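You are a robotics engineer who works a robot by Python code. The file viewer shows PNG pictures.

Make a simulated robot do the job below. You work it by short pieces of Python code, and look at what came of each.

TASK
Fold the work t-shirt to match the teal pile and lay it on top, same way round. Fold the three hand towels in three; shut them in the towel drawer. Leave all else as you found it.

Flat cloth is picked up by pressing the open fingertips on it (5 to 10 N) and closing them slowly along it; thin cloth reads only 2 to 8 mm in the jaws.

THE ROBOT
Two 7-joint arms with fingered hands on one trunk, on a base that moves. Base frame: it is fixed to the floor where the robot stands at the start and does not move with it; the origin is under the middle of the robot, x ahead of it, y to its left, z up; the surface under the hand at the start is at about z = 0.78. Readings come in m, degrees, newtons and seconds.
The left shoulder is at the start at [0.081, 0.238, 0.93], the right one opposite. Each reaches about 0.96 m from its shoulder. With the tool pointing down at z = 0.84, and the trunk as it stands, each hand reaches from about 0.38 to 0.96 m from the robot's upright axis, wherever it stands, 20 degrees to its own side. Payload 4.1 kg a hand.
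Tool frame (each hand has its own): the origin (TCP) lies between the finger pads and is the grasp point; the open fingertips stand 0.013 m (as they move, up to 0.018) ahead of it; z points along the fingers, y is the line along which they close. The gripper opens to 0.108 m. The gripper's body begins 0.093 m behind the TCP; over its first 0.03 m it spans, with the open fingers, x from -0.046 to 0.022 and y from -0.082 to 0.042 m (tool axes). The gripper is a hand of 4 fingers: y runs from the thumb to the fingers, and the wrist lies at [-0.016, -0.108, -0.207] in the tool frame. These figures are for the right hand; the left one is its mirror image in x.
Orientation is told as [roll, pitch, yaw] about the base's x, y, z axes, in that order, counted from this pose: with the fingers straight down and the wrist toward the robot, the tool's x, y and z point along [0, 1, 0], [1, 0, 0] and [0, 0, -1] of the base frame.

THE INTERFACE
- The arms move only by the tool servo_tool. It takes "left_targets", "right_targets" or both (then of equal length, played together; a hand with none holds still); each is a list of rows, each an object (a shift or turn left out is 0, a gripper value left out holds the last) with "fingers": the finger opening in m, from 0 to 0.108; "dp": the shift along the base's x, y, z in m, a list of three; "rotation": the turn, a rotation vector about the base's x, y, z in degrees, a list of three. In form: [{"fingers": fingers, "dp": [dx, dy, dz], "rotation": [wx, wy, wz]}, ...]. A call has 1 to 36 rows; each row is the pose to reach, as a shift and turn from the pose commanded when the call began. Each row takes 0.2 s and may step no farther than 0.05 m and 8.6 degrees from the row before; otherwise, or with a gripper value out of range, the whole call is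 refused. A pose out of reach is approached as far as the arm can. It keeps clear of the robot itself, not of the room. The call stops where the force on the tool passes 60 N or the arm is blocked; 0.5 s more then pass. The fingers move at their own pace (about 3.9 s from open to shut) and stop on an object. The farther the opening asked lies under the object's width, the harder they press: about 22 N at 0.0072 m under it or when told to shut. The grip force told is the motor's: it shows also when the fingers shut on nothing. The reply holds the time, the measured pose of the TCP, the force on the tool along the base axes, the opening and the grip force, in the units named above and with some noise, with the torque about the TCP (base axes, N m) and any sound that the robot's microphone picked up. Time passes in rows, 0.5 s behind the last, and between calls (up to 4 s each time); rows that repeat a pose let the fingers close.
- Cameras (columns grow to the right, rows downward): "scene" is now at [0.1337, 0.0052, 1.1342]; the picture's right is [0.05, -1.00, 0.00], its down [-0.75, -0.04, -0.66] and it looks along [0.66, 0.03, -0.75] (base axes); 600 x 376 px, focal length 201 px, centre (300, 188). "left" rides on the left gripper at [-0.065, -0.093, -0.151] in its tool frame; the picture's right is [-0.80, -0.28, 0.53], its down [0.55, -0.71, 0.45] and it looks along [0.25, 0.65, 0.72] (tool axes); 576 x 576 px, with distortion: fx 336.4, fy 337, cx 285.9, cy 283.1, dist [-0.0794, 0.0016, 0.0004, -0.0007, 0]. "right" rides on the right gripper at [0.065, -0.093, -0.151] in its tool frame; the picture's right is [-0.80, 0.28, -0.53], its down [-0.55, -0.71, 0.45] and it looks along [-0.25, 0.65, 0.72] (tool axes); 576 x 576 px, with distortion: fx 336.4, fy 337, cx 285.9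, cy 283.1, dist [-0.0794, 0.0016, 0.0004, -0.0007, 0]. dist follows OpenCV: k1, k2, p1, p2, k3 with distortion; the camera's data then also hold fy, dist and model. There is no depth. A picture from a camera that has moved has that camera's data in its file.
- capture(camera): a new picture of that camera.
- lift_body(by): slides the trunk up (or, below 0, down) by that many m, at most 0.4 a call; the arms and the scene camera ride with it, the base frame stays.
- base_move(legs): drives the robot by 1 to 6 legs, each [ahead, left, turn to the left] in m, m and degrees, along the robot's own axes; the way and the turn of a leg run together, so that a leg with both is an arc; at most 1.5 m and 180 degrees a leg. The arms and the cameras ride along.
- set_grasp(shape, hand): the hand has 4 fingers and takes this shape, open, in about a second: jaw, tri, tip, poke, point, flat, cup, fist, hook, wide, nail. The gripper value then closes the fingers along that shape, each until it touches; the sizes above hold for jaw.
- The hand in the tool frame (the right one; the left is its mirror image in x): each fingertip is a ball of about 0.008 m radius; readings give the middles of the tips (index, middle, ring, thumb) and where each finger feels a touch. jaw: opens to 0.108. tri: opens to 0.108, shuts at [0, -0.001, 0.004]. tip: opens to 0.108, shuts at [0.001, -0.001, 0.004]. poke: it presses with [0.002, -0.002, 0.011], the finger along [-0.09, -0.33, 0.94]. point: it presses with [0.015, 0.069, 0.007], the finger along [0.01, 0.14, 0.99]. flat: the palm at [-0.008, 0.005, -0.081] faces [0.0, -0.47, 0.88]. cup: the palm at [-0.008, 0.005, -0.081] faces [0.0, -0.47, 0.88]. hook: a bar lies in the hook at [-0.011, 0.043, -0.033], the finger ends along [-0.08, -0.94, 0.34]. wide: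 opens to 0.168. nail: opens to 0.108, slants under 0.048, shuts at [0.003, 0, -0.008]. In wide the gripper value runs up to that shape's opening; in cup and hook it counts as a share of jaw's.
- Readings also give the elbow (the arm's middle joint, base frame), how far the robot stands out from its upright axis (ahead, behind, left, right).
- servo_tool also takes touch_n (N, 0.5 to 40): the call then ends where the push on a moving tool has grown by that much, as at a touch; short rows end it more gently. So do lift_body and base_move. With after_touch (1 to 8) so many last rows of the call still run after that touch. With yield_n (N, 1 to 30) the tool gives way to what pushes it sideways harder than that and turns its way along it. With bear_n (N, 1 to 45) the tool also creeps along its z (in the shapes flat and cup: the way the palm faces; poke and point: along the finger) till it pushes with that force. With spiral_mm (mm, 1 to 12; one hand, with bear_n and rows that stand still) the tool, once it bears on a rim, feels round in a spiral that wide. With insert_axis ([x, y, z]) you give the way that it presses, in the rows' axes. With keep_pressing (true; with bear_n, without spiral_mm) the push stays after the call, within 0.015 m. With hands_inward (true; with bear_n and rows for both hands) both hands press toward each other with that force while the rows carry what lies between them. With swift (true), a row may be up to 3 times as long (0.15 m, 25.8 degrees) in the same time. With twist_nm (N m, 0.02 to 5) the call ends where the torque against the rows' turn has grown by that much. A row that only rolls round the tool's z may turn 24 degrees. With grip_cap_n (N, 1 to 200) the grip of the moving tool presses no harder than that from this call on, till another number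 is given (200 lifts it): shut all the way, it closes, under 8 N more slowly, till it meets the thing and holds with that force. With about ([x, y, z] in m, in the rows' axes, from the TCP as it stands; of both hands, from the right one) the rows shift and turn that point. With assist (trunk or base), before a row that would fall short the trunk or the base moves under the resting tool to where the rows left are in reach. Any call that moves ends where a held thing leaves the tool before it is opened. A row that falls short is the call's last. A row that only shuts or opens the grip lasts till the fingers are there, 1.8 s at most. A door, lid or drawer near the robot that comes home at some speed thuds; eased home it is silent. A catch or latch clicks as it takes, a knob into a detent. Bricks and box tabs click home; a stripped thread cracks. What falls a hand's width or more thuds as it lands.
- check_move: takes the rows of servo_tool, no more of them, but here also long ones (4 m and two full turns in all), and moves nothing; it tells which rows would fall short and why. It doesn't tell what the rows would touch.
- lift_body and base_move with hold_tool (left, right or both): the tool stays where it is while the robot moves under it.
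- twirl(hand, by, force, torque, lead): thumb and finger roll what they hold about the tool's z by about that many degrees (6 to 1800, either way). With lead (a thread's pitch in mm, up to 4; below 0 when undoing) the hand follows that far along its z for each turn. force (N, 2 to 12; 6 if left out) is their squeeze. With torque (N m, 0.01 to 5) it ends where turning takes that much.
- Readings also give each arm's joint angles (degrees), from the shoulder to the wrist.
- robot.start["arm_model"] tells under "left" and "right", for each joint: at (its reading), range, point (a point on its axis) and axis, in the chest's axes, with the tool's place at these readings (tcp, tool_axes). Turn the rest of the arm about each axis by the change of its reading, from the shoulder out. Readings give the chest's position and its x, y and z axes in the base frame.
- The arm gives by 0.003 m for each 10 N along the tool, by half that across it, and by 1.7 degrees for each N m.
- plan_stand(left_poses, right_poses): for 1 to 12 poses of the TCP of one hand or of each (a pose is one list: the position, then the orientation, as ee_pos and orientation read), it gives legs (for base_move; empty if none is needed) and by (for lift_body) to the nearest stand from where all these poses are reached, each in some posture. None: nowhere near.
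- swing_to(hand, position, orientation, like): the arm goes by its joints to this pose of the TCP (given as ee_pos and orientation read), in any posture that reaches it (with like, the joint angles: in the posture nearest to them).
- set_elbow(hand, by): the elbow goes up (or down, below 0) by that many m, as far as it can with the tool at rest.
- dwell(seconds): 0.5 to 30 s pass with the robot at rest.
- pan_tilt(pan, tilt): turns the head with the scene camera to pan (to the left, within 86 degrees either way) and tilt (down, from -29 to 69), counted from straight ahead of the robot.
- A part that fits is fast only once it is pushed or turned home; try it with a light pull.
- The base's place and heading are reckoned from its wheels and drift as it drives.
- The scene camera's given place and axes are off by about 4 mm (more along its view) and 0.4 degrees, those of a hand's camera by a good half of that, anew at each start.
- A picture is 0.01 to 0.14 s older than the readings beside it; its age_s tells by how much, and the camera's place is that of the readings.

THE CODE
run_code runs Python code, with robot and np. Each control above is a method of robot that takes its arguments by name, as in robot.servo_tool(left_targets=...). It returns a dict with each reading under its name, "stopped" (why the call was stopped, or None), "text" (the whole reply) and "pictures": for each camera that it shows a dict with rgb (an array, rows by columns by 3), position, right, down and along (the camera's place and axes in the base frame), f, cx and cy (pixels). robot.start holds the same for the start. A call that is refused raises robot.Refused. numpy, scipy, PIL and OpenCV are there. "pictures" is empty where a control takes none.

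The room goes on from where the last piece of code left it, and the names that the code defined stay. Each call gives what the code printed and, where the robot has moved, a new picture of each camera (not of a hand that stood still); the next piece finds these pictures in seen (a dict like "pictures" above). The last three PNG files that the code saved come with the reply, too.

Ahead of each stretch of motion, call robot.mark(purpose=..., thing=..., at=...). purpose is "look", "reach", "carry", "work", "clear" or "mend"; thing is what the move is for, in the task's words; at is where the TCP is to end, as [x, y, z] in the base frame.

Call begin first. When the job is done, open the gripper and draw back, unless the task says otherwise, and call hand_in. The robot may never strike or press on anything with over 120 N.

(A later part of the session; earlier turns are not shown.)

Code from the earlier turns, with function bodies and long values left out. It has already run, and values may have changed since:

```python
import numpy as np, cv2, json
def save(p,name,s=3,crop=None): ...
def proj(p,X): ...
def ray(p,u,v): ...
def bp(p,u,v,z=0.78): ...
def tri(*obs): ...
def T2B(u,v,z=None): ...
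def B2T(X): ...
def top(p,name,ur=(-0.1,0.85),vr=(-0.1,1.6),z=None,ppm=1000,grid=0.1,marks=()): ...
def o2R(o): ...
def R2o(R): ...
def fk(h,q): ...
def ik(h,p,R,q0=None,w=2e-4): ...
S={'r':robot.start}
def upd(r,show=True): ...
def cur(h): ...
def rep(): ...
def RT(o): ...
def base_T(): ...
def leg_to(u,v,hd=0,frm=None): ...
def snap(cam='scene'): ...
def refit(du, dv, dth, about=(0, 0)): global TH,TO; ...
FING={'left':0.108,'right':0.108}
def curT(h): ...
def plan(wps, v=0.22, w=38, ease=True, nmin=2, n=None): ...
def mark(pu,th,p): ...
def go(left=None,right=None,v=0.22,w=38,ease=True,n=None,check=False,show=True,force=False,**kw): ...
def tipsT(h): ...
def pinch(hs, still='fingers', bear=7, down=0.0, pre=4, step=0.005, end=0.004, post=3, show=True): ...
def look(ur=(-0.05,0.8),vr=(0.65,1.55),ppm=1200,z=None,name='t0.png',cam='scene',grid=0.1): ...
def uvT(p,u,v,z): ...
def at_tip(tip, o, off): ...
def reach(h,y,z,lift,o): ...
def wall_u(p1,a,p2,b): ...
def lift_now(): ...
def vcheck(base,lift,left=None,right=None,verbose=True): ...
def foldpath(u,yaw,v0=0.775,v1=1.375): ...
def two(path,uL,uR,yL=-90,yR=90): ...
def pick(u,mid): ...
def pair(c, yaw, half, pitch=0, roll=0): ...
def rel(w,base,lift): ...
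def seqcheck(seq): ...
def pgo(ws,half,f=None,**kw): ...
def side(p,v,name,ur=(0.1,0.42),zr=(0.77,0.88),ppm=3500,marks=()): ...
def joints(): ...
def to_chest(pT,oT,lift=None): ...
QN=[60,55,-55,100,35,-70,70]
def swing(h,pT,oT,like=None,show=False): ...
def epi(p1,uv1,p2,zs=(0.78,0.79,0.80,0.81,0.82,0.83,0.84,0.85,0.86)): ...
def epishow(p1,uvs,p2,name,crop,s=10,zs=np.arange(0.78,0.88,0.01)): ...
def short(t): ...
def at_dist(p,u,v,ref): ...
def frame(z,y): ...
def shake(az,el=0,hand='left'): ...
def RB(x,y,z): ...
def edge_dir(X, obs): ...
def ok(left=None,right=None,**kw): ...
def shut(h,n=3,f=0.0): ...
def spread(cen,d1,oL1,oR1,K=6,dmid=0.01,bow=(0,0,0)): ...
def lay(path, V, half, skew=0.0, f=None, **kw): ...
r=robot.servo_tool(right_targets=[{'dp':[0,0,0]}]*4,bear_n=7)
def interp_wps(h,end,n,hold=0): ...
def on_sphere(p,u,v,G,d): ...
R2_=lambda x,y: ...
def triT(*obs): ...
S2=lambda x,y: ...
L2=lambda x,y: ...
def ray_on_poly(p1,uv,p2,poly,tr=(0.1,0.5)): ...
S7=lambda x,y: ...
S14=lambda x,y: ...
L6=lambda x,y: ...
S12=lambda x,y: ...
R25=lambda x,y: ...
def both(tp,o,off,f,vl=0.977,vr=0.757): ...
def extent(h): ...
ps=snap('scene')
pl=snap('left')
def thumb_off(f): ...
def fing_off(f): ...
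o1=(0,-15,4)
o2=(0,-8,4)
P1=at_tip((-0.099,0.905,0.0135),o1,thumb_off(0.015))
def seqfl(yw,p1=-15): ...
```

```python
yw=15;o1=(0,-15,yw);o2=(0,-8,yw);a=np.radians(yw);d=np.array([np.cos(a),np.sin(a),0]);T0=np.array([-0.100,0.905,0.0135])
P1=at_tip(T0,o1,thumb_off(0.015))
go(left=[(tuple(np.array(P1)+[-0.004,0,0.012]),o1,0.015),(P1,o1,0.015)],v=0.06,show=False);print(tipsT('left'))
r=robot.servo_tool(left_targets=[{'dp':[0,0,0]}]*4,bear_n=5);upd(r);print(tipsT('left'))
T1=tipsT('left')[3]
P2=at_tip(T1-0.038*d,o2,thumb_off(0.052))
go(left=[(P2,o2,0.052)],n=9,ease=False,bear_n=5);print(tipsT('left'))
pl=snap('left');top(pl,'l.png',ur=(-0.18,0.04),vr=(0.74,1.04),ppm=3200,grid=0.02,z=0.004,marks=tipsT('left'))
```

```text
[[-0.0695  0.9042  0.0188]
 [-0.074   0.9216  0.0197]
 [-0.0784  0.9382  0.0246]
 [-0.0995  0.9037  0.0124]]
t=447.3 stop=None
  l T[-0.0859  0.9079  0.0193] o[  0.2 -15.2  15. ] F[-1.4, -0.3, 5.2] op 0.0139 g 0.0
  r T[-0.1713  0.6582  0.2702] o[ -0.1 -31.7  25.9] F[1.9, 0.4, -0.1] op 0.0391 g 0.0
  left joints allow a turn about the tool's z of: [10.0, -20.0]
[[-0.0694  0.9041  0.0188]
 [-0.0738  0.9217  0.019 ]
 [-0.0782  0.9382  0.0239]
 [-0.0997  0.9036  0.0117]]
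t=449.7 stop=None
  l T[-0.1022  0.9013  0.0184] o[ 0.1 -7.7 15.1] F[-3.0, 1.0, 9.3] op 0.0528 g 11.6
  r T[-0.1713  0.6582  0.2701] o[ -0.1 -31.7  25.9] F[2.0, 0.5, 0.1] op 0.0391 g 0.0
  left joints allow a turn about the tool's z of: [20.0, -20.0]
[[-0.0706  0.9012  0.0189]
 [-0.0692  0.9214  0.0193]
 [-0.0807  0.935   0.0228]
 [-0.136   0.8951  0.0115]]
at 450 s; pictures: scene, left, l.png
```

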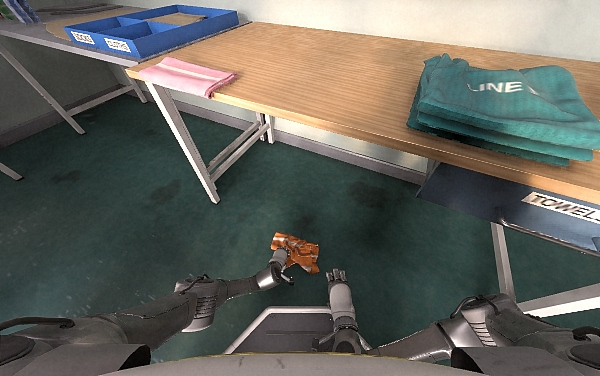

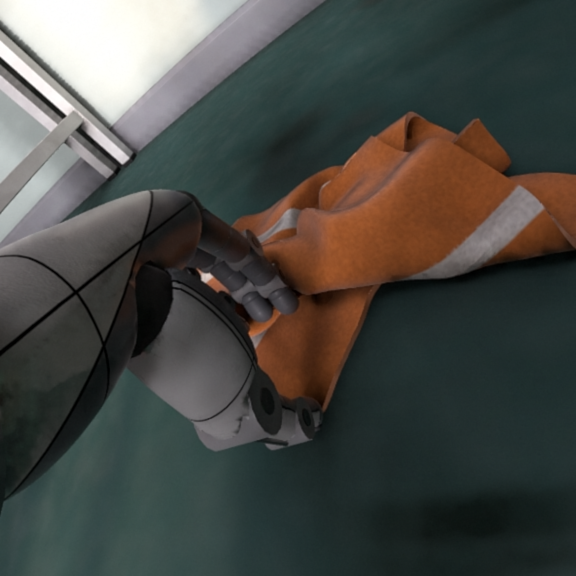

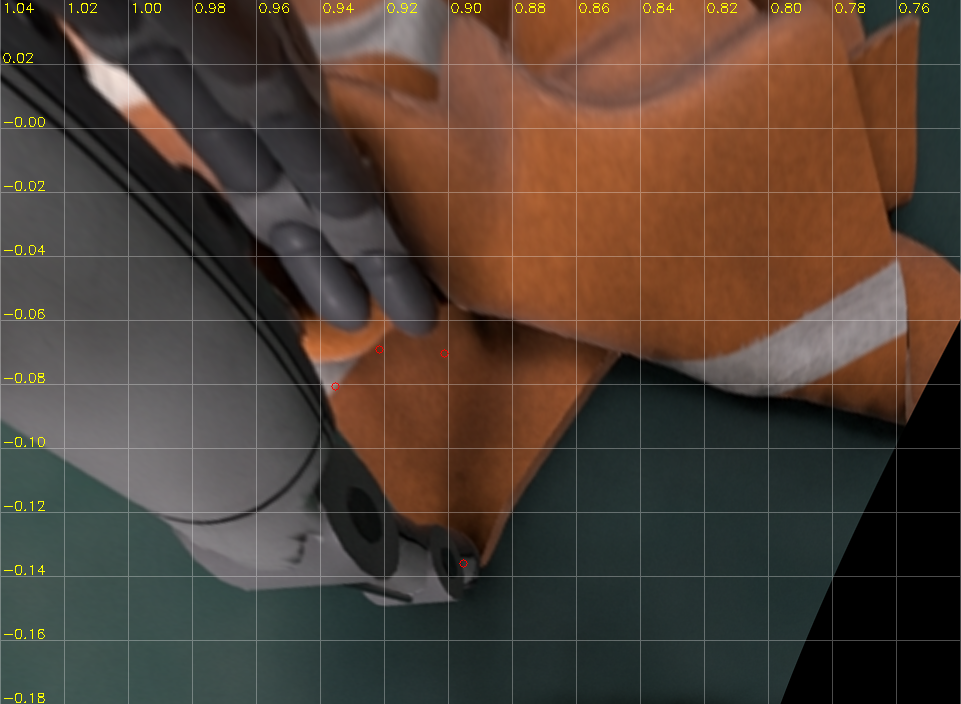

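```python
T1=tipsT('left')[3].copy();T1[2]=0.0115
o3=(0,-2.2,17)
go(left=[(at_tip(T1,(0,-7,16),thumb_off(0.04)),(0,-7,16),0.04),(at_tip(T1,o3,thumb_off(0.036)),o3,0.036)],n=5,ease=False,show=False);print(tipsT('left'))
pinch(['left'],still='thumb',pre=3,bear=8);print(tipsT('left'))
```

```text
[[-0.0843  0.9005  0.0127]
 [-0.0888  0.9188  0.0122]
 [-0.0933  0.9348  0.0158]
 [-0.1371  0.8958  0.0117]]
t=454.7 stop=stopped in row 11 (left hand): the held thing left the tool; the commanded pose is now the measured one
  l T[-0.1253  0.8977  0.0146] o[-0.2 -2.5 16.8] F[1.2, 2.0, 4.3] op 0.0019 g 0.0
  r T[-0.1713  0.6582  0.2702] o[ -0.1 -31.7  25.9] F[2.0, 0.5, 0.0] op 0.0391 g 0.1
  left joints allow a turn about the tool's z of: [10.0, -10.0]
  stopped in row 11 (left hand): the held thing left the tool; the commanded pose is now the measured one
[[-0.1139  0.8932  0.0113]
 [-0.1209  0.9089  0.0108]
 [-0.1281  0.925   0.0147]
 [-0.1307  0.8948  0.0129]]
at 455 s; pictures: scene, left
```

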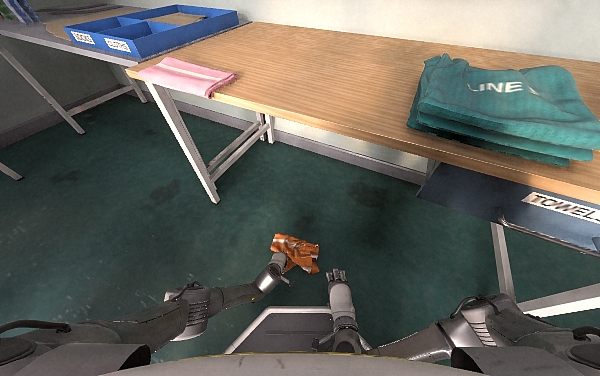

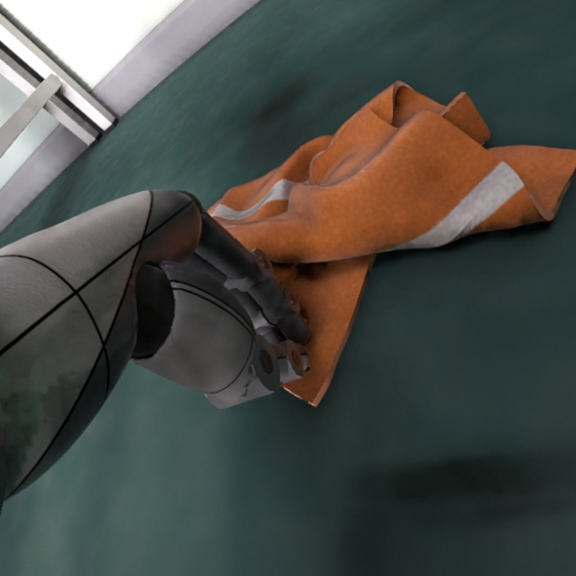

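```python
pl=snap('left');top(pl,'l.png',ur=(-0.2,0.02),vr=(0.74,1.04),ppm=3200,grid=0.02,z=0.004,marks=tipsT('left'))
def pinch2(hs,still='fingers',bear=8,pre=3,step=0.005,end=0.005,post=2,dpitch=-2.5,show=True):
    # as pinch, but the hand tips toward the thumb as it closes so that both sides keep bearing
    out={};f0=max(FING[h] for h in hs);n=int(np.ceil(f0/step))
    for h in hs:
        p,R=cur(h);y=R[:,1].copy();y[2]=0;y/=np.linalg.norm(y);ax=np.cross([0,0,1.],y)
        st=still[h] if isinstance(still,dict) else still;sg={'fingers':1,'thumb':-1,None:0}[st]
        rows=[{'dp':[0,0,0]} for i in range(pre)]
        for i in range(1,n+post+1):
            f=max(0,FING[h]*(1-i/n));sh=sg*(FING[h]-max(f,end))/2;k=min(1,i/n)**1.6
            rows.append({'dp':(y*sh).tolist(),'rotation':(ax*dpitch*k).tolist(),'fingers':float(f)})
        out[h+'_targets']=rows
    r=robot.servo_tool(**out,bear_n=bear)
    for h in hs: FING[h]=0
    return upd(r,show)
```

```text
at 455 s; pictures: l.png
```

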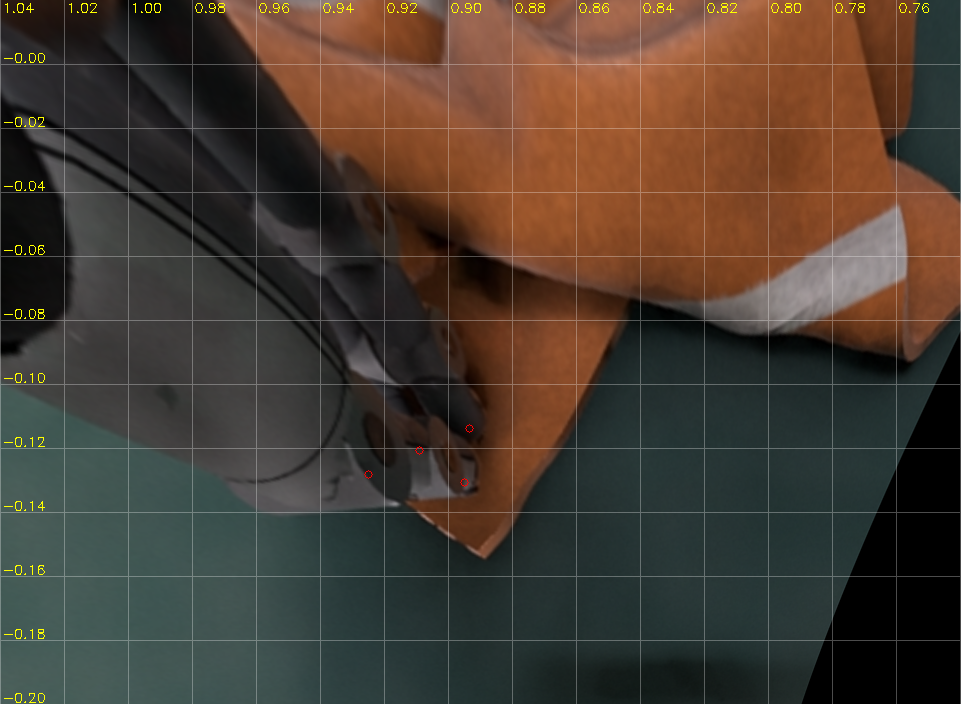

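```python
yw=54;o3=(0,-1.6,yw);a=np.radians(yw);lg=np.array([np.cos(a),np.sin(a),0]);sh_=np.array([np.cos(np.radians(-31)),np.sin(np.radians(-31)),0])
T0=np.array([-0.154,0.889,0.0125])+0.006*lg+0.024*sh_
P=at_tip(T0,o3,thumb_off(0.04));print(T0,P)
p0,o0=curT('left')
Lw=[(tuple(p0+[0,0,0.014]),(0,-2,22),0.008),(tuple(np.array(P)+[0,0,0.016]),(0,-2,46),0.036),(P,o3,0.04)]
go(left=Lw,v=0.05,w=22,show=False);print(tipsT('left'),S['r']['left_opening'])
pl=snap('left');top(pl,'l.png',ur=(-0.2,0.02),vr=(0.74,1.04),ppm=3200,grid=0.02,z=0.004,marks=tipsT('left'))
```

```text
[-0.1299  0.8815  0.0125] (np.float64(-0.11268992171483729), np.float64(0.9034812796582702), np.float64(0.016280636229380994))
[[-0.0885  0.919   0.013 ]
 [-0.1042  0.9305  0.0119]
 [-0.118   0.9419  0.0169]
 [-0.1304  0.8817  0.0111]] 0.0393
at 459 s; pictures: scene, left, l.png
```

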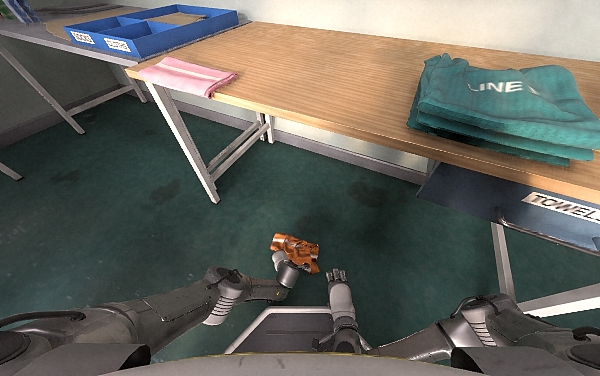

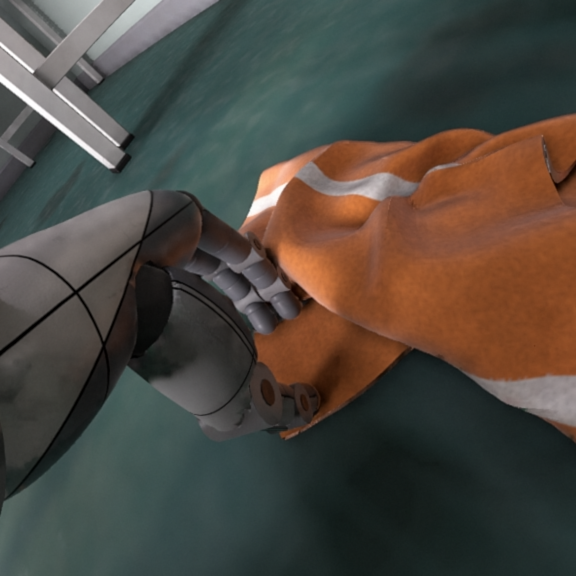

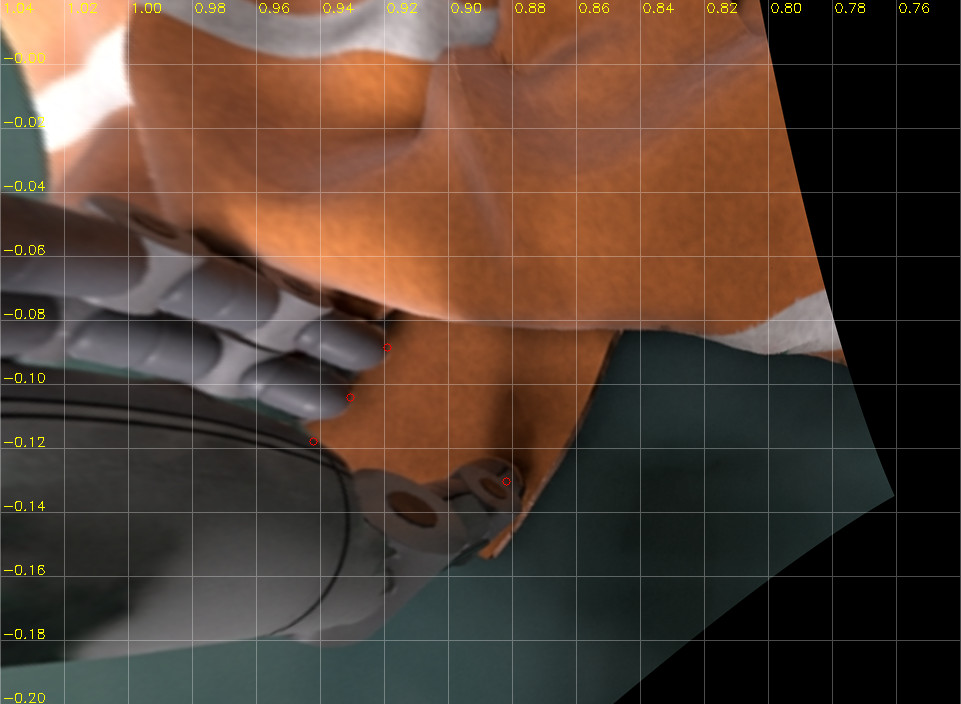

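```python
pinch2(['left'],still='fingers',pre=3,bear=8,dpitch=-2.0);print(tipsT('left'))
```

```text
t=461.9 stop=None
  l T[-0.1021  0.917   0.0135] o[ 0.1 -3.8 53.8] F[-2.1, -0.9, 7.5] op 0.0110 g 22.3
  r T[-0.1711  0.6581  0.2702] o[ -0.1 -31.7  25.9] F[1.7, 0.1, -0.4] op 0.0391 g 0.1
  left joints allow a turn about the tool's z of: [50.0, 0.0]
[[-0.0868  0.9217  0.0093]
 [-0.1024  0.9322  0.0111]
 [-0.1198  0.9395  0.0141]
 [-0.1038  0.9121  0.0128]]
at 462 s; pictures: scene, left
```

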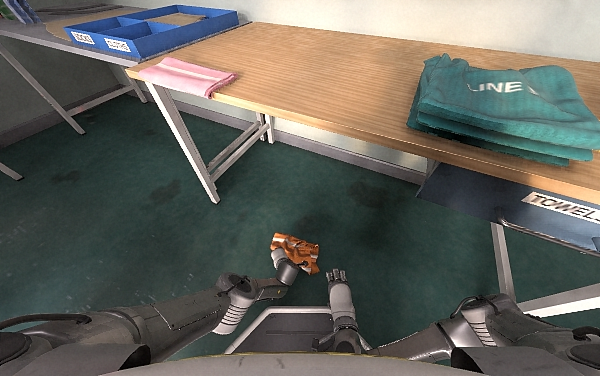

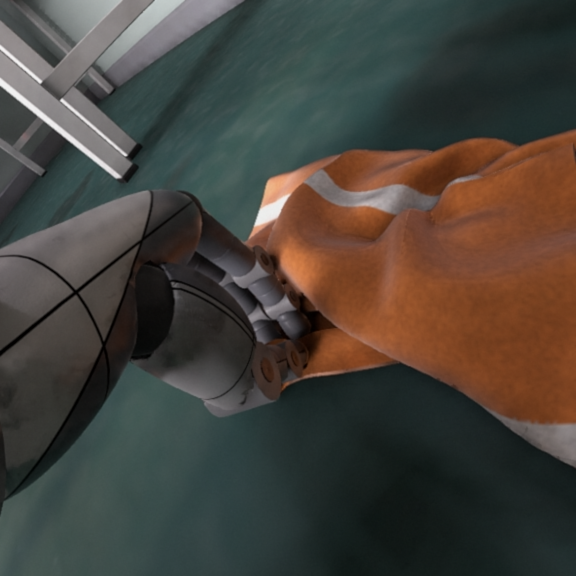

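```python
mark('mend','orange hand towel',(-0.17,0.92,0.80))
go(left=[((-0.112,0.915,0.07),(0,-8,54)),((-0.15,0.92,0.25),(0,-14,56)),((-0.17,0.92,0.42),(0,-16,60))],v=0.16);joints()
upd(robot.lift_body(by=0.4));print(lift_now())
```

```text
t=466.1 stop=None
  l T[-0.1708  0.9203  0.419 ] o[  0.  -16.   60.2] F[-1.4, -0.9, -0.9] op 0.0030 g 22.3
  r T[-0.1712  0.6583  0.2702] o[ -0.1 -31.7  25.9] F[1.0, -0.3, 0.3] op 0.0391 g 0.0
  left joints allow a turn about the tool's z of: [310.0, 0.0]
left [75.9, 27.1, -124.5, 133.7, 33.1, -115.7, 172.1] elbow [-0.2394  1.0866  0.753 ]
right [18.5, 34.6, -108.2, 101.6, -55.8, -95.0, 121.2] elbow [-0.1602  0.3101  0.515 ]
t=471.6 stop=None
  l T[-0.1704  0.9204  0.8183] o[  0.1 -16.1  60.3] F[-0.1, 0.6, -1.2] op 0.0030 g 21.8
  r T[-0.1707  0.6582  0.6695] o[ -0.1 -31.7  25.9] F[1.9, 0.0, -0.1] op 0.0391 g 0.0
0.30369999999999997
at 472 s; pictures: scene, right, left
```

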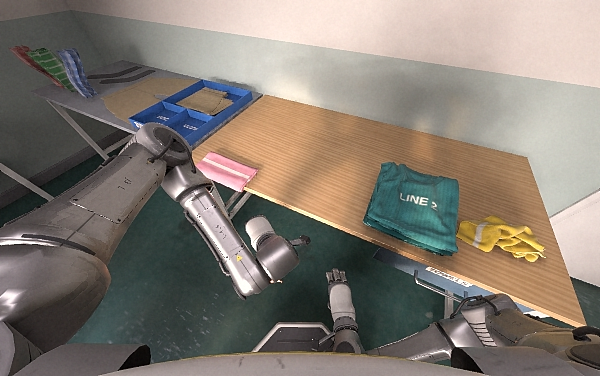

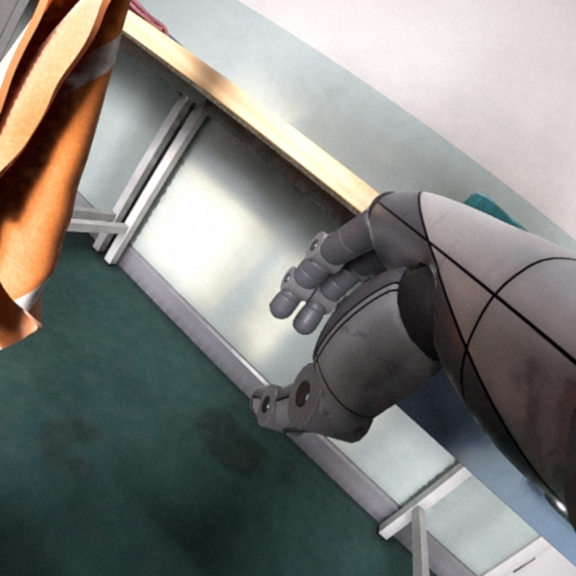

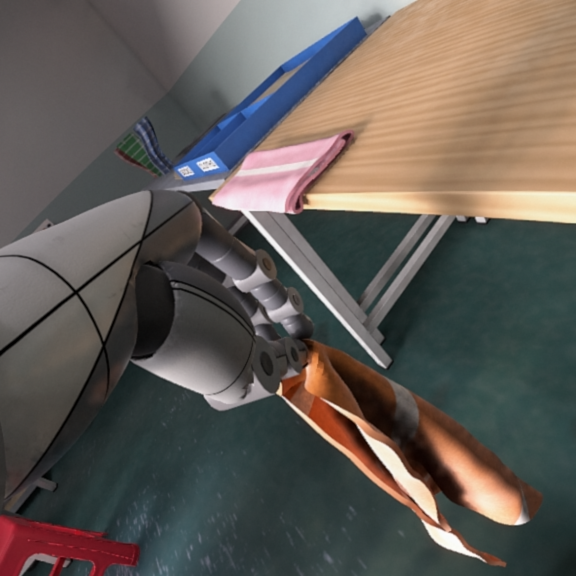

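```python
mark('carry','orange hand towel',(-0.215,0.49,0.82))
ps_prev=snap('scene');pr_prev=snap('right')
upd(robot.base_move(legs=[leg_to(-0.66,0.35,0)]));print(base_T())
ps=snap('scene');pr=snap('right');save(pr,'r.png',1.7);save(ps,'s.png',5,crop=(220,170,400,290))
```

```text
t=474.5 stop=None
  l T[-0.2115  0.4804  0.8189] o[  0.1 -16.1  34.6] F[0.1, 0.0, -0.2] op 0.0015 g 22.3
  r T[-0.3257  0.2439  0.6699] o[ -0.1 -31.7   0.3] F[1.0, -1.0, 0.3] op 0.0391 g 0.0
[-0.6574  0.3503  0.55  ]
at 475 s; pictures: scene, right, left, r.png, s.png
```

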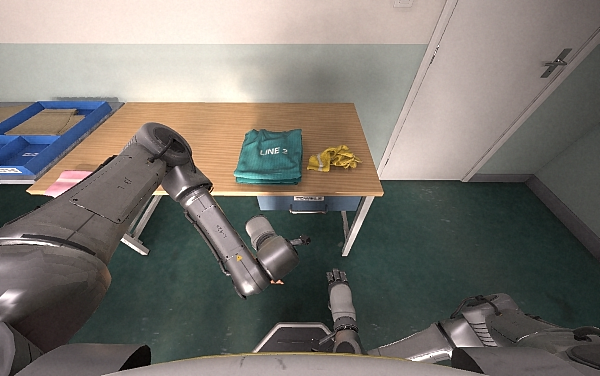

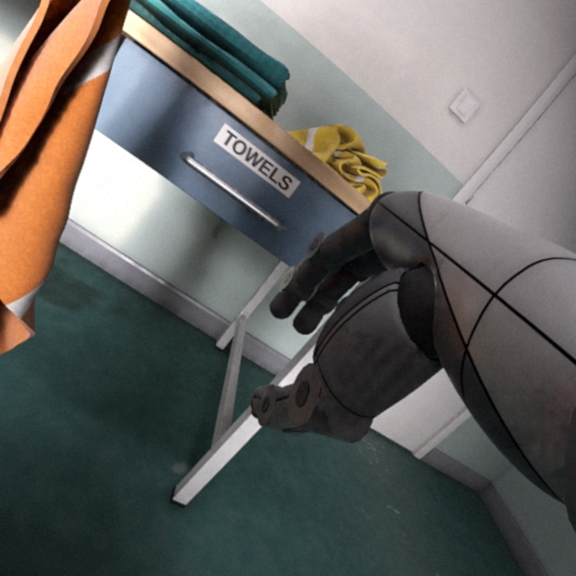

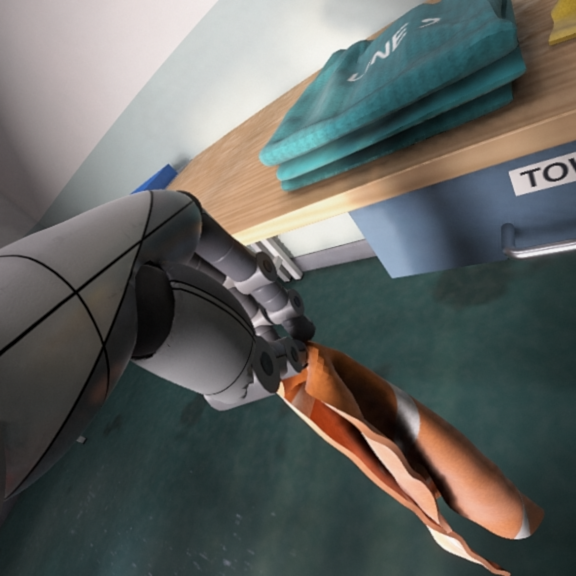

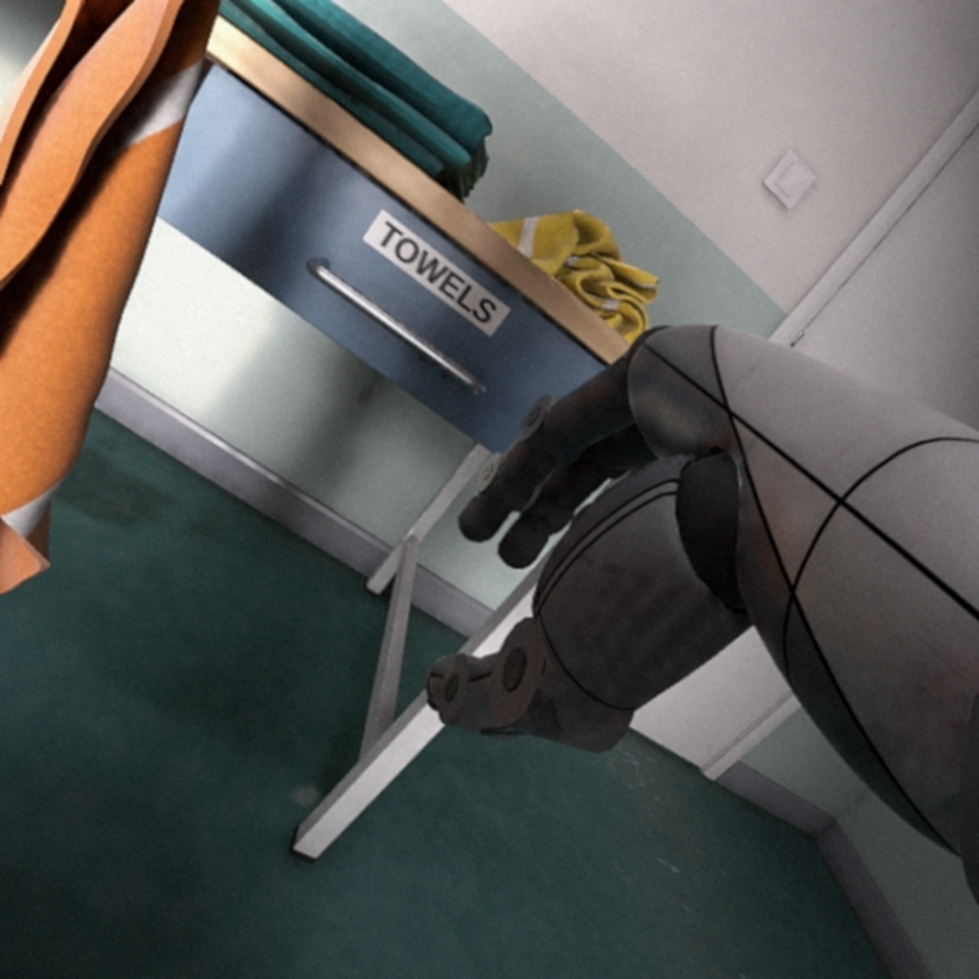

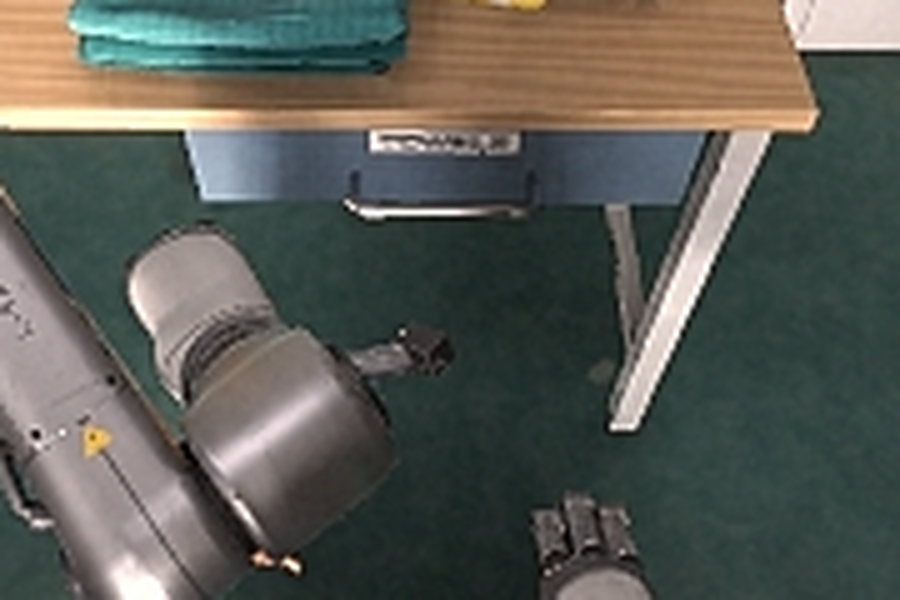

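```python
pl=snap('left');save(pl,'l.png',6,crop=(440,150,576,290));save(pr,'r.png',6,crop=(165,135,305,250))
S5=lambda x,y:(220+x/5,170+y/5);R17=lambda x,y:(x/1.7,y/1.7)
print('left bend',triT((ps,*S5(353,209)),(pr,*R17(321,272)),(pl,514,253)))
print('right bend',triT((ps,*S5(524,211)),(pr,*R17(474,385))))
print('left post base',triT((ps,*S5(356,174)),(pr,*R17(316,263)),(pl,508,228)))
print('front bottom-left',triT((ps,*S5(201,200)),(pl,391,278)))
print('front top-left',triT((pr,*R17(215,62)),(pl,348,212)))
print('table corner',B2T(bp(ps,*S5(818,110),0.78)))
```

```text
left bend (array([-0.0288,  0.3935,  0.6793]), array([0.0036, 0.0042, 0.0016]))
right bend (array([-0.0318,  0.2447,  0.6792]), array([0.0005, 0.0005]))
left post base (array([0.0084, 0.399 , 0.6779]), array([0.0037, 0.0039, 0.0013]))
front bottom-left (array([0.0033, 0.5428, 0.6409]), array([0.0001, 0.0001]))
front top-left (array([0.0049, 0.5425, 0.7557]), array([0., 0.]))
table corner [0.0041 0.0055 0.78  ]
at 479 s; pictures: l.png, r.png
```

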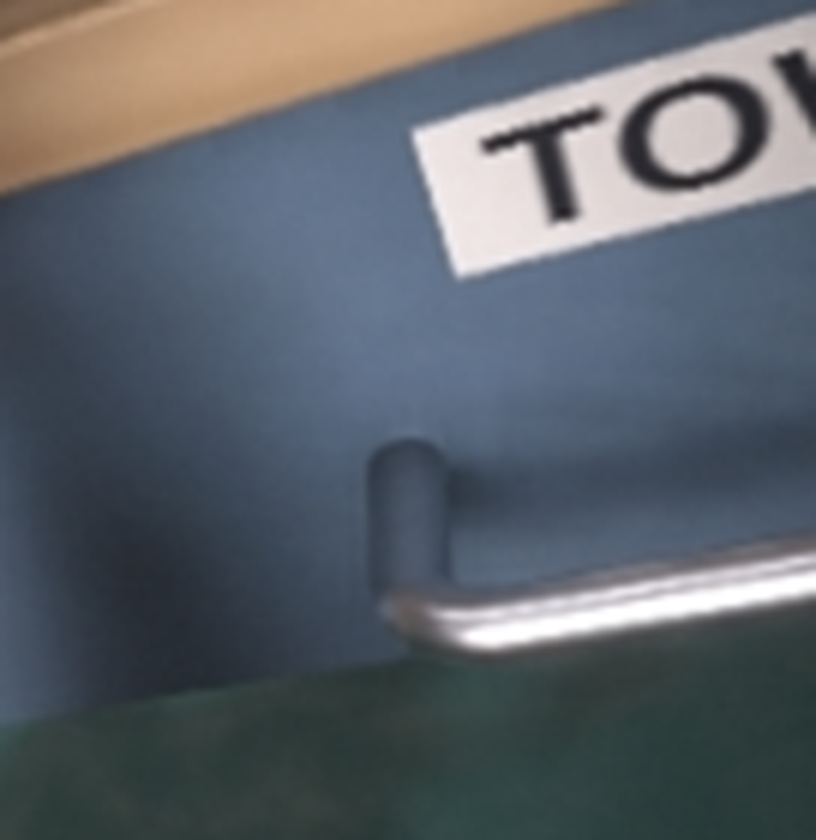

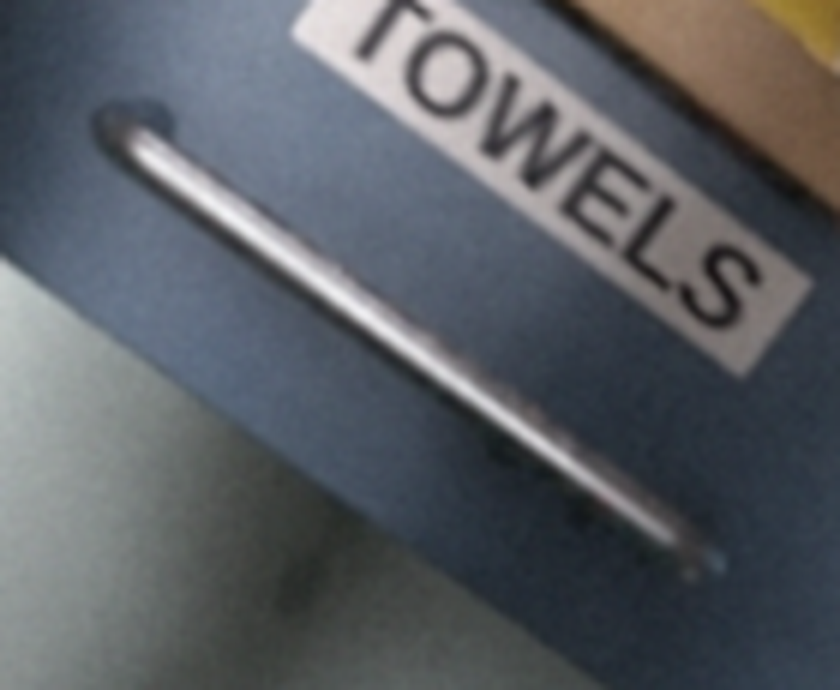

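```python
BAR=np.array([-0.031,0.30,0.679]);oH=(0,-58,0)
def hpose(d,back=0.0,f=None,o=oH,v=None):
    b_=BAR.copy();b_[0]-=d
    if v is not None:b_[1]=v
    return (at_tip(b_,o,(-0.005,0,-0.007+back)),o,f)
for o in (oH,(0,-45,0)):
  for v_ in (0.30,0.285):
    print(o,v_);go(right=[hpose(0,0.05,0.03,o,v_),hpose(0,0,0.03,o,v_)]+[hpose(d,0,0.03,o,v_) for d in(0.2,0.25,0.3,0.33)],v=0.25,check=True)
for P,o in [((-0.10,0.44,1.32),(0,-15,88)),((-0.08,0.44,1.30),(0,-15,70)),((-0.10,0.46,1.32),(0,-25,60))]:
    print(P,o);go(left=[((-0.17,0.47,1.05),(0,-18,45)),(P,o)],check=True)
save(pl,'l.png',4,crop=(260,320,576,576))
```

```text
(0, -58, 0) 0.3
20 every row is in reach
(0, -58, 0) 0.285
19 every row is in reach
(0, -45, 0) 0.3
20 every row is in reach
(0, -45, 0) 0.285
20 every row is in reach
(-0.1, 0.44, 1.32) (0, -15, 88)
14 left hand would fall short: row 2, 3, 4, 5, 6 (row 2: joint 6, 7 at its end (1 is at the shoulder); short by 0.011 m and 1.0 degrees; another posture of the arm reaches the last pose; with assist the robot looks for a place from which the rows are in reach)
(-0.08, 0.44, 1.3) (0, -15, 70)
14 left hand would fall short: row 2, 3, 4, 5, 6 (row 2: joint 6, 7 at its end (1 is at the shoulder); short by 0.021 m and 1.0 degrees; another posture of the arm reaches the last pose; with assist the robot looks for a place from which the rows are in reach)
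(-0.1, 0.46, 1.32) (0, -25, 60)
14 left hand would fall short: row 2, 3, 4, 5, 6 (row 2: joint 6, 7 at its end (1 is at the shoulder); short by 0.021 m and 1.0 degrees; another posture of the arm reaches the last pose; with assist the robot looks for a place from which the rows are in reach)
at 483 s; pictures: scene, l.png
```

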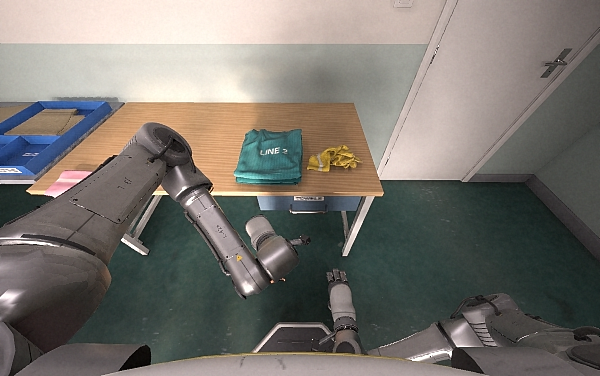

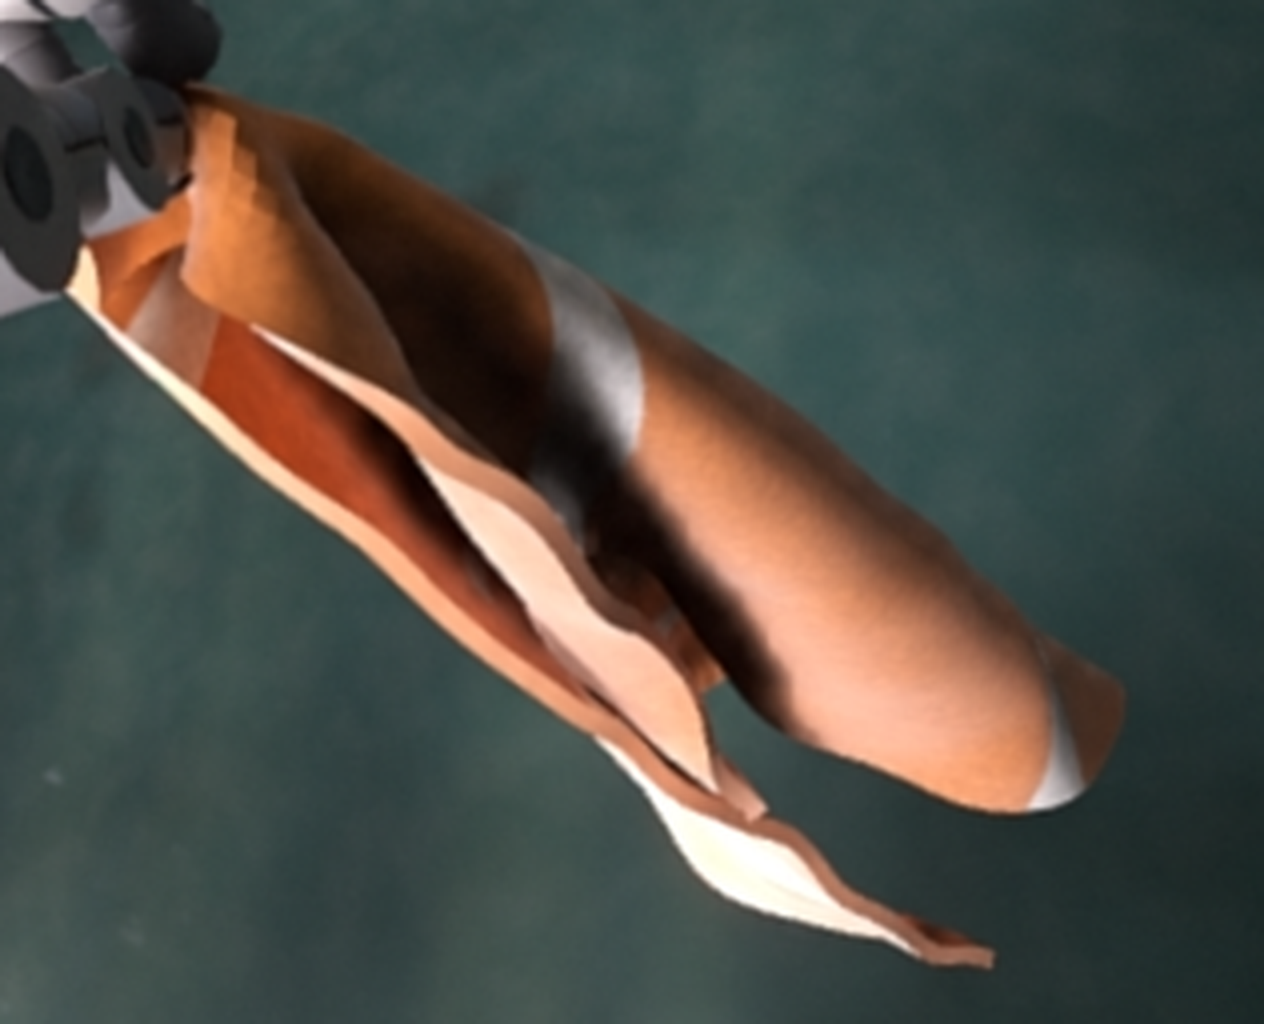

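```python
for mid,P,o in [(((-0.14,0.48,0.98),(0,-14,25)),(-0.09,0.45,1.32),(0,-15,25)),(((-0.14,0.48,0.98),(0,-14,20)),(-0.09,0.45,1.32),(0,-20,10)),(((-0.12,0.48,0.95),(0,-10,28)),(-0.09,0.45,1.32),(0,-15,35))]:
    print(P,o);go(left=[mid,(P,o)],check=True)
    q,e=ik('left',*to_chest(P,o),QN);print(q.round(),e)
```

```text
(-0.09, 0.45, 1.32) (0, -15, 25)
14 every row is in reach
[134.  56. -97. 127.  83. -91. 117.] 1.725110780816687e-05
(-0.09, 0.45, 1.32) (0, -20, 10)
14 left hand would fall short: row 7 (row 7: joint 4, 6 at its end (1 is at the shoulder); short by 0.032 m and 1.0 degrees; another posture of the arm reaches the last pose; with assist the robot looks for a place from which the rows are in reach)
[126.  63. -90. 134.  70. -87. 108.] 2.4405838814657905e-05
(-0.09, 0.45, 1.32) (0, -15, 35)
15 every row is in reach
[ 139.   51. -102.  123.   90.  -94.  124.] 1.5690378958013757e-05
at 485 s; pictures: scene
```

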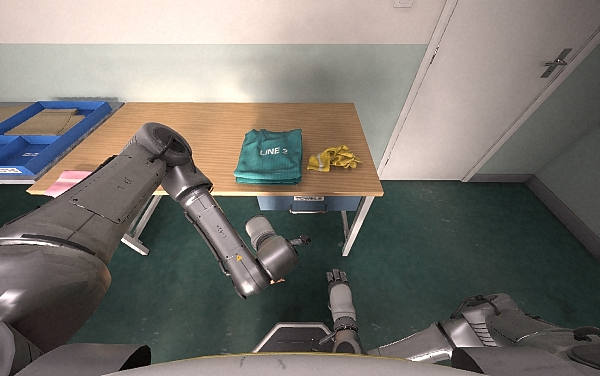

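```python
mark('reach','towel drawer',hpose(0)[0])
Lw=[((-0.12,0.48,0.95),(0,-10,28)),((-0.105,0.465,1.14),(0,-13,32)),((-0.09,0.45,1.31),(0,-15,35))]
Rw=[((-0.29,0.25,0.68),(0,-38,0),0.035),((-0.17,0.28,0.70),(0,-50,0),0.03),hpose(0,0.045,0.03)]
go(Lw,Rw,v=0.2);joints()
pr=snap('right');save(pr,'r.png',1.7)
```

```text
t=489.0 stop=None
  l T[-0.0902  0.45    1.3101] o[  0.  -14.9  34.8] F[-0.9, 1.2, -0.1] op 0.0013 g 22.2
  r T[-0.0631  0.3059  0.6996] o[ -0.1 -58.1  -0.1] F[0.0, -2.6, 0.2] op 0.0293 g 0.0
  left joints allow a turn about the tool's z of: [270.0, -100.0]
  right joints allow a turn about the tool's z of: [80.0, -330.0]
left [131.1, 52.2, -93.4, 124.4, 86.9, -101.2, 125.1] elbow [-0.3225  0.7031  1.53  ]
right [34.2, 19.3, -99.0, 63.7, -59.3, -85.5, 136.0] elbow [-0.3605  0.0357  0.924 ]
at 489 s; pictures: scene, right, left, r.png
```

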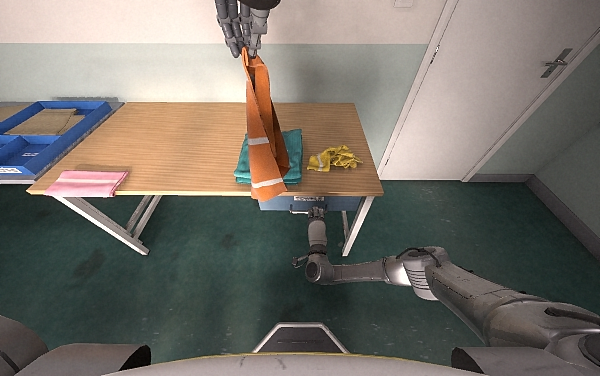

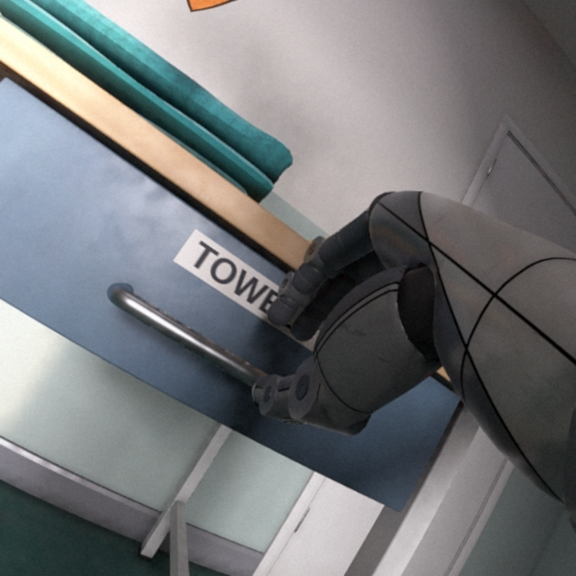

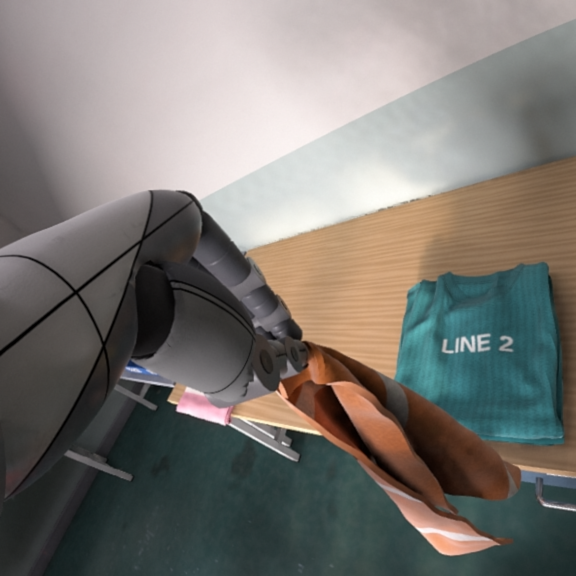

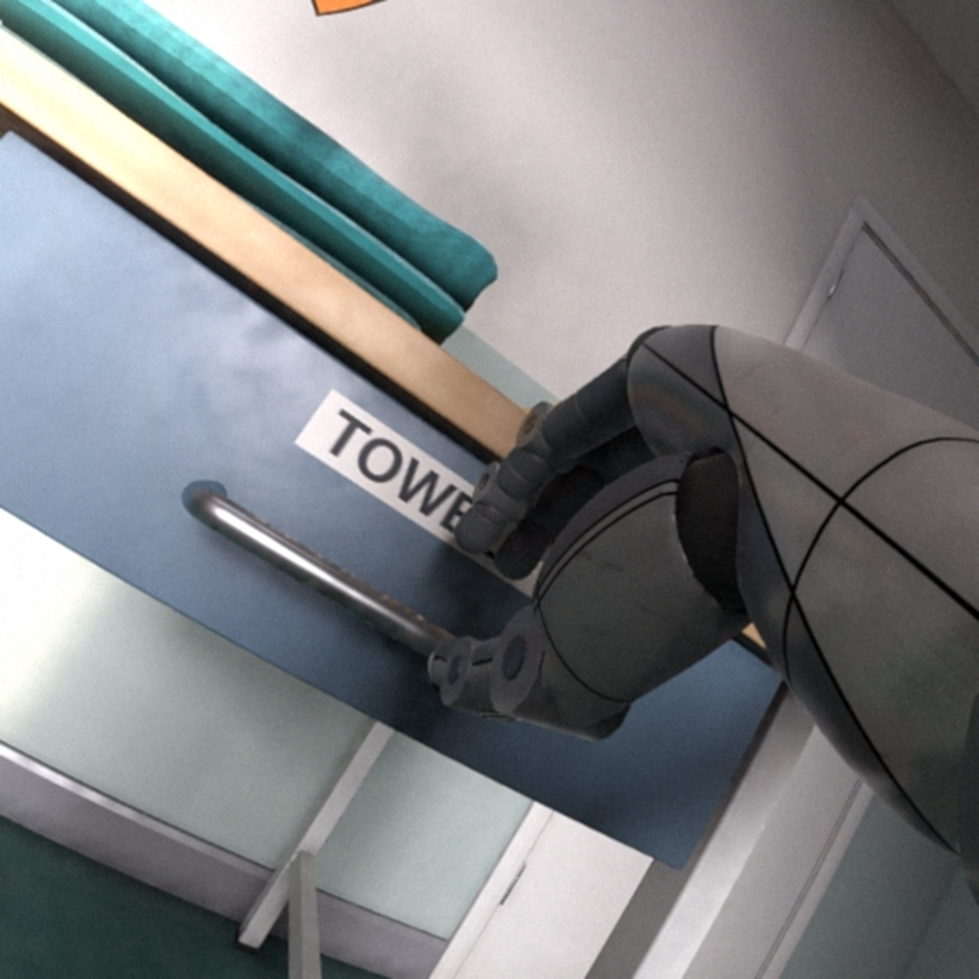

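```python
for v_ in (0.38,0.35,0.32,0.30):
    print(v_,(proj(pr,T2B(-0.031,v_,0.679))*1.7).round())
for a in [(225,513),(330,578),(430,636)]:
    o_,d_=ray(pr,a[0]/1.7,a[1]/1.7);o1_=B2T(o_);d1=B2T(o_+d_)-o1_;t_=(-0.031-o1_[0])/d1[0];print((o1_+t_*d1).round(4))
print(triT((pr,205/1.7,503/1.7),(pl,514,253)))
```

```text
0.38 [245. 522.]
0.35 [320. 568.]
0.32 [390. 609.]
0.3 [434. 636.]
[-0.031   0.3872  0.6782]
[-0.031   0.3449  0.6777]
[-0.031   0.3015  0.678 ]
(array([-0.0246,  0.3951,  0.6769]), array([0.0001, 0.0001]))
at 489 s; pictures: none, as the robot has not moved
```

```python
BAR[2]=0.678
go(right=[hpose(0,0,0.03)],v=0.07,show=False)
mark('work','towel drawer',hpose(0.28)[0])
robot.servo_tool(right_targets=[{'fingers':0.003}]);FING['right']=0.003
upd(robot.servo_tool(right_targets=[{'dp':[0,0,0]}]));print(tipsT('right'))
dvec=T2B(-1,0,0)-T2B(0,0,0)
upd(robot.servo_tool(right_targets=[{'dp':(dvec*0.005*i).tolist()} for i in range(1,6)],touch_n=25))
```

```text
t=497.1 stop=None
  l T[-0.0893  0.4503  1.31  ] o[  0.  -14.9  34.6] F[0.9, 1.1, 0.2] op 0.0011 g 22.0
  r T[-0.0241  0.3043  0.6725] o[ -0.3 -58.    0.6] F[2.2, -0.9, 0.3] op 0.0074 g 14.5
  right_touch: [[0.0074, 0.0053, 0.0002], [-0.0107, 0.0061, -0.0003], [-0.0284, 0.0071, -0.0021], [0.0007, -0.0047, -0.0009]]
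  right joints allow a turn about the tool's z of: [60.0, -140.0]
[[-0.0166  0.3128  0.6798]
 [-0.0152  0.2946  0.6791]
 [-0.0185  0.2763  0.6825]
 [-0.0271  0.305   0.6638]]
t=498.6 stop=None
  l T[-0.0893  0.4503  1.31  ] o[  0.  -14.9  34.6] F[0.9, 1.2, 0.2] op 0.0011 g 22.1
  r T[-0.0488  0.304   0.6727] o[ -0.3 -58.    0.6] F[5.3, -0.5, -0.7] op 0.0080 g 15.4
  right_touch: [[0.0091, 0.0051, 0.0], [-0.01, 0.0056, -0.0001], [-0.0277, 0.0058, -0.0005], [0.0007, -0.0054, -0.0014]]
  right joints allow a turn about the tool's z of: [60.0, -330.0]
at 499 s; pictures: scene, right
```

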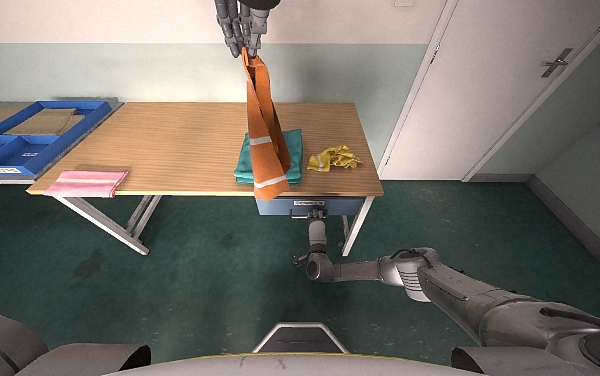

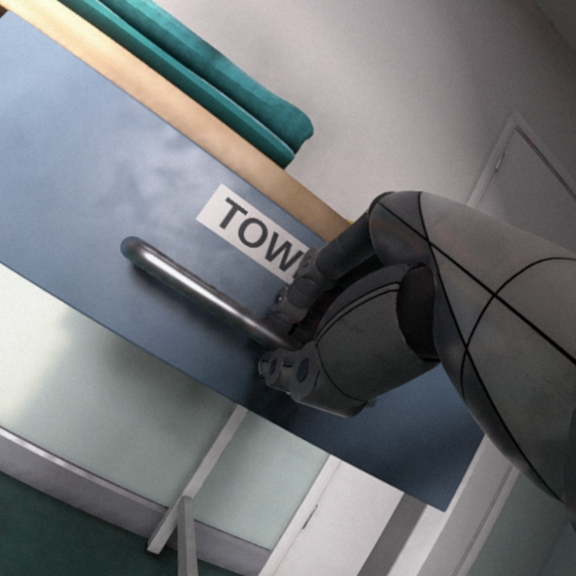

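```python
p0,o0=curT('right')
go(right=[(tuple(p0+[-0.205,0,0]),tuple(o0))],v=0.12)
upd(robot.servo_tool(right_targets=[{'dp':(dvec*0.005*i).tolist()} for i in range(1,17)],touch_n=10))
ps=look(ur=(-0.45,0.1),vr=(0.0,0.65),ppm=1500,z=0.655,grid=0.05)
```

```text
t=501.4 stop=None
  l T[-0.0891  0.4496  1.3099] o[  0.  -14.9  34.6] F[0.4, -0.2, -0.9] op 0.0011 g 21.5
  r T[-0.2544  0.3033  0.6731] o[ -0.2 -58.    0.3] F[6.3, -2.7, -0.3] op 0.0055 g 9.4
  right_touch: [[0.0091, 0.0056, 0.0], [-0.0082, 0.0056, 0.0008], [-0.0278, 0.0063, -0.0009], [0.0008, -0.0056, -0.0016]]
  right joints allow a turn about the tool's z of: [70.0, -220.0]
t=505.1 stop=None
  l T[-0.0895  0.4498  1.3101] o[  0.  -15.   34.6] F[0.6, 0.5, 1.0] op 0.0011 g 22.6
  r T[-0.3345  0.3032  0.6732] o[ -0.2 -58.    0.3] F[6.4, -4.5, -0.8] op 0.0051 g 7.7
  right_touch: [[0.0097, 0.005, 0.0003], [-0.0084, 0.0041, 0.0009], [-0.0267, 0.0059, -0.0007], [0.0007, -0.0047, -0.0008]]
  right joints allow a turn about the tool's z of: [60.0, -260.0]
at 505 s; pictures: scene, right, t0.png
```

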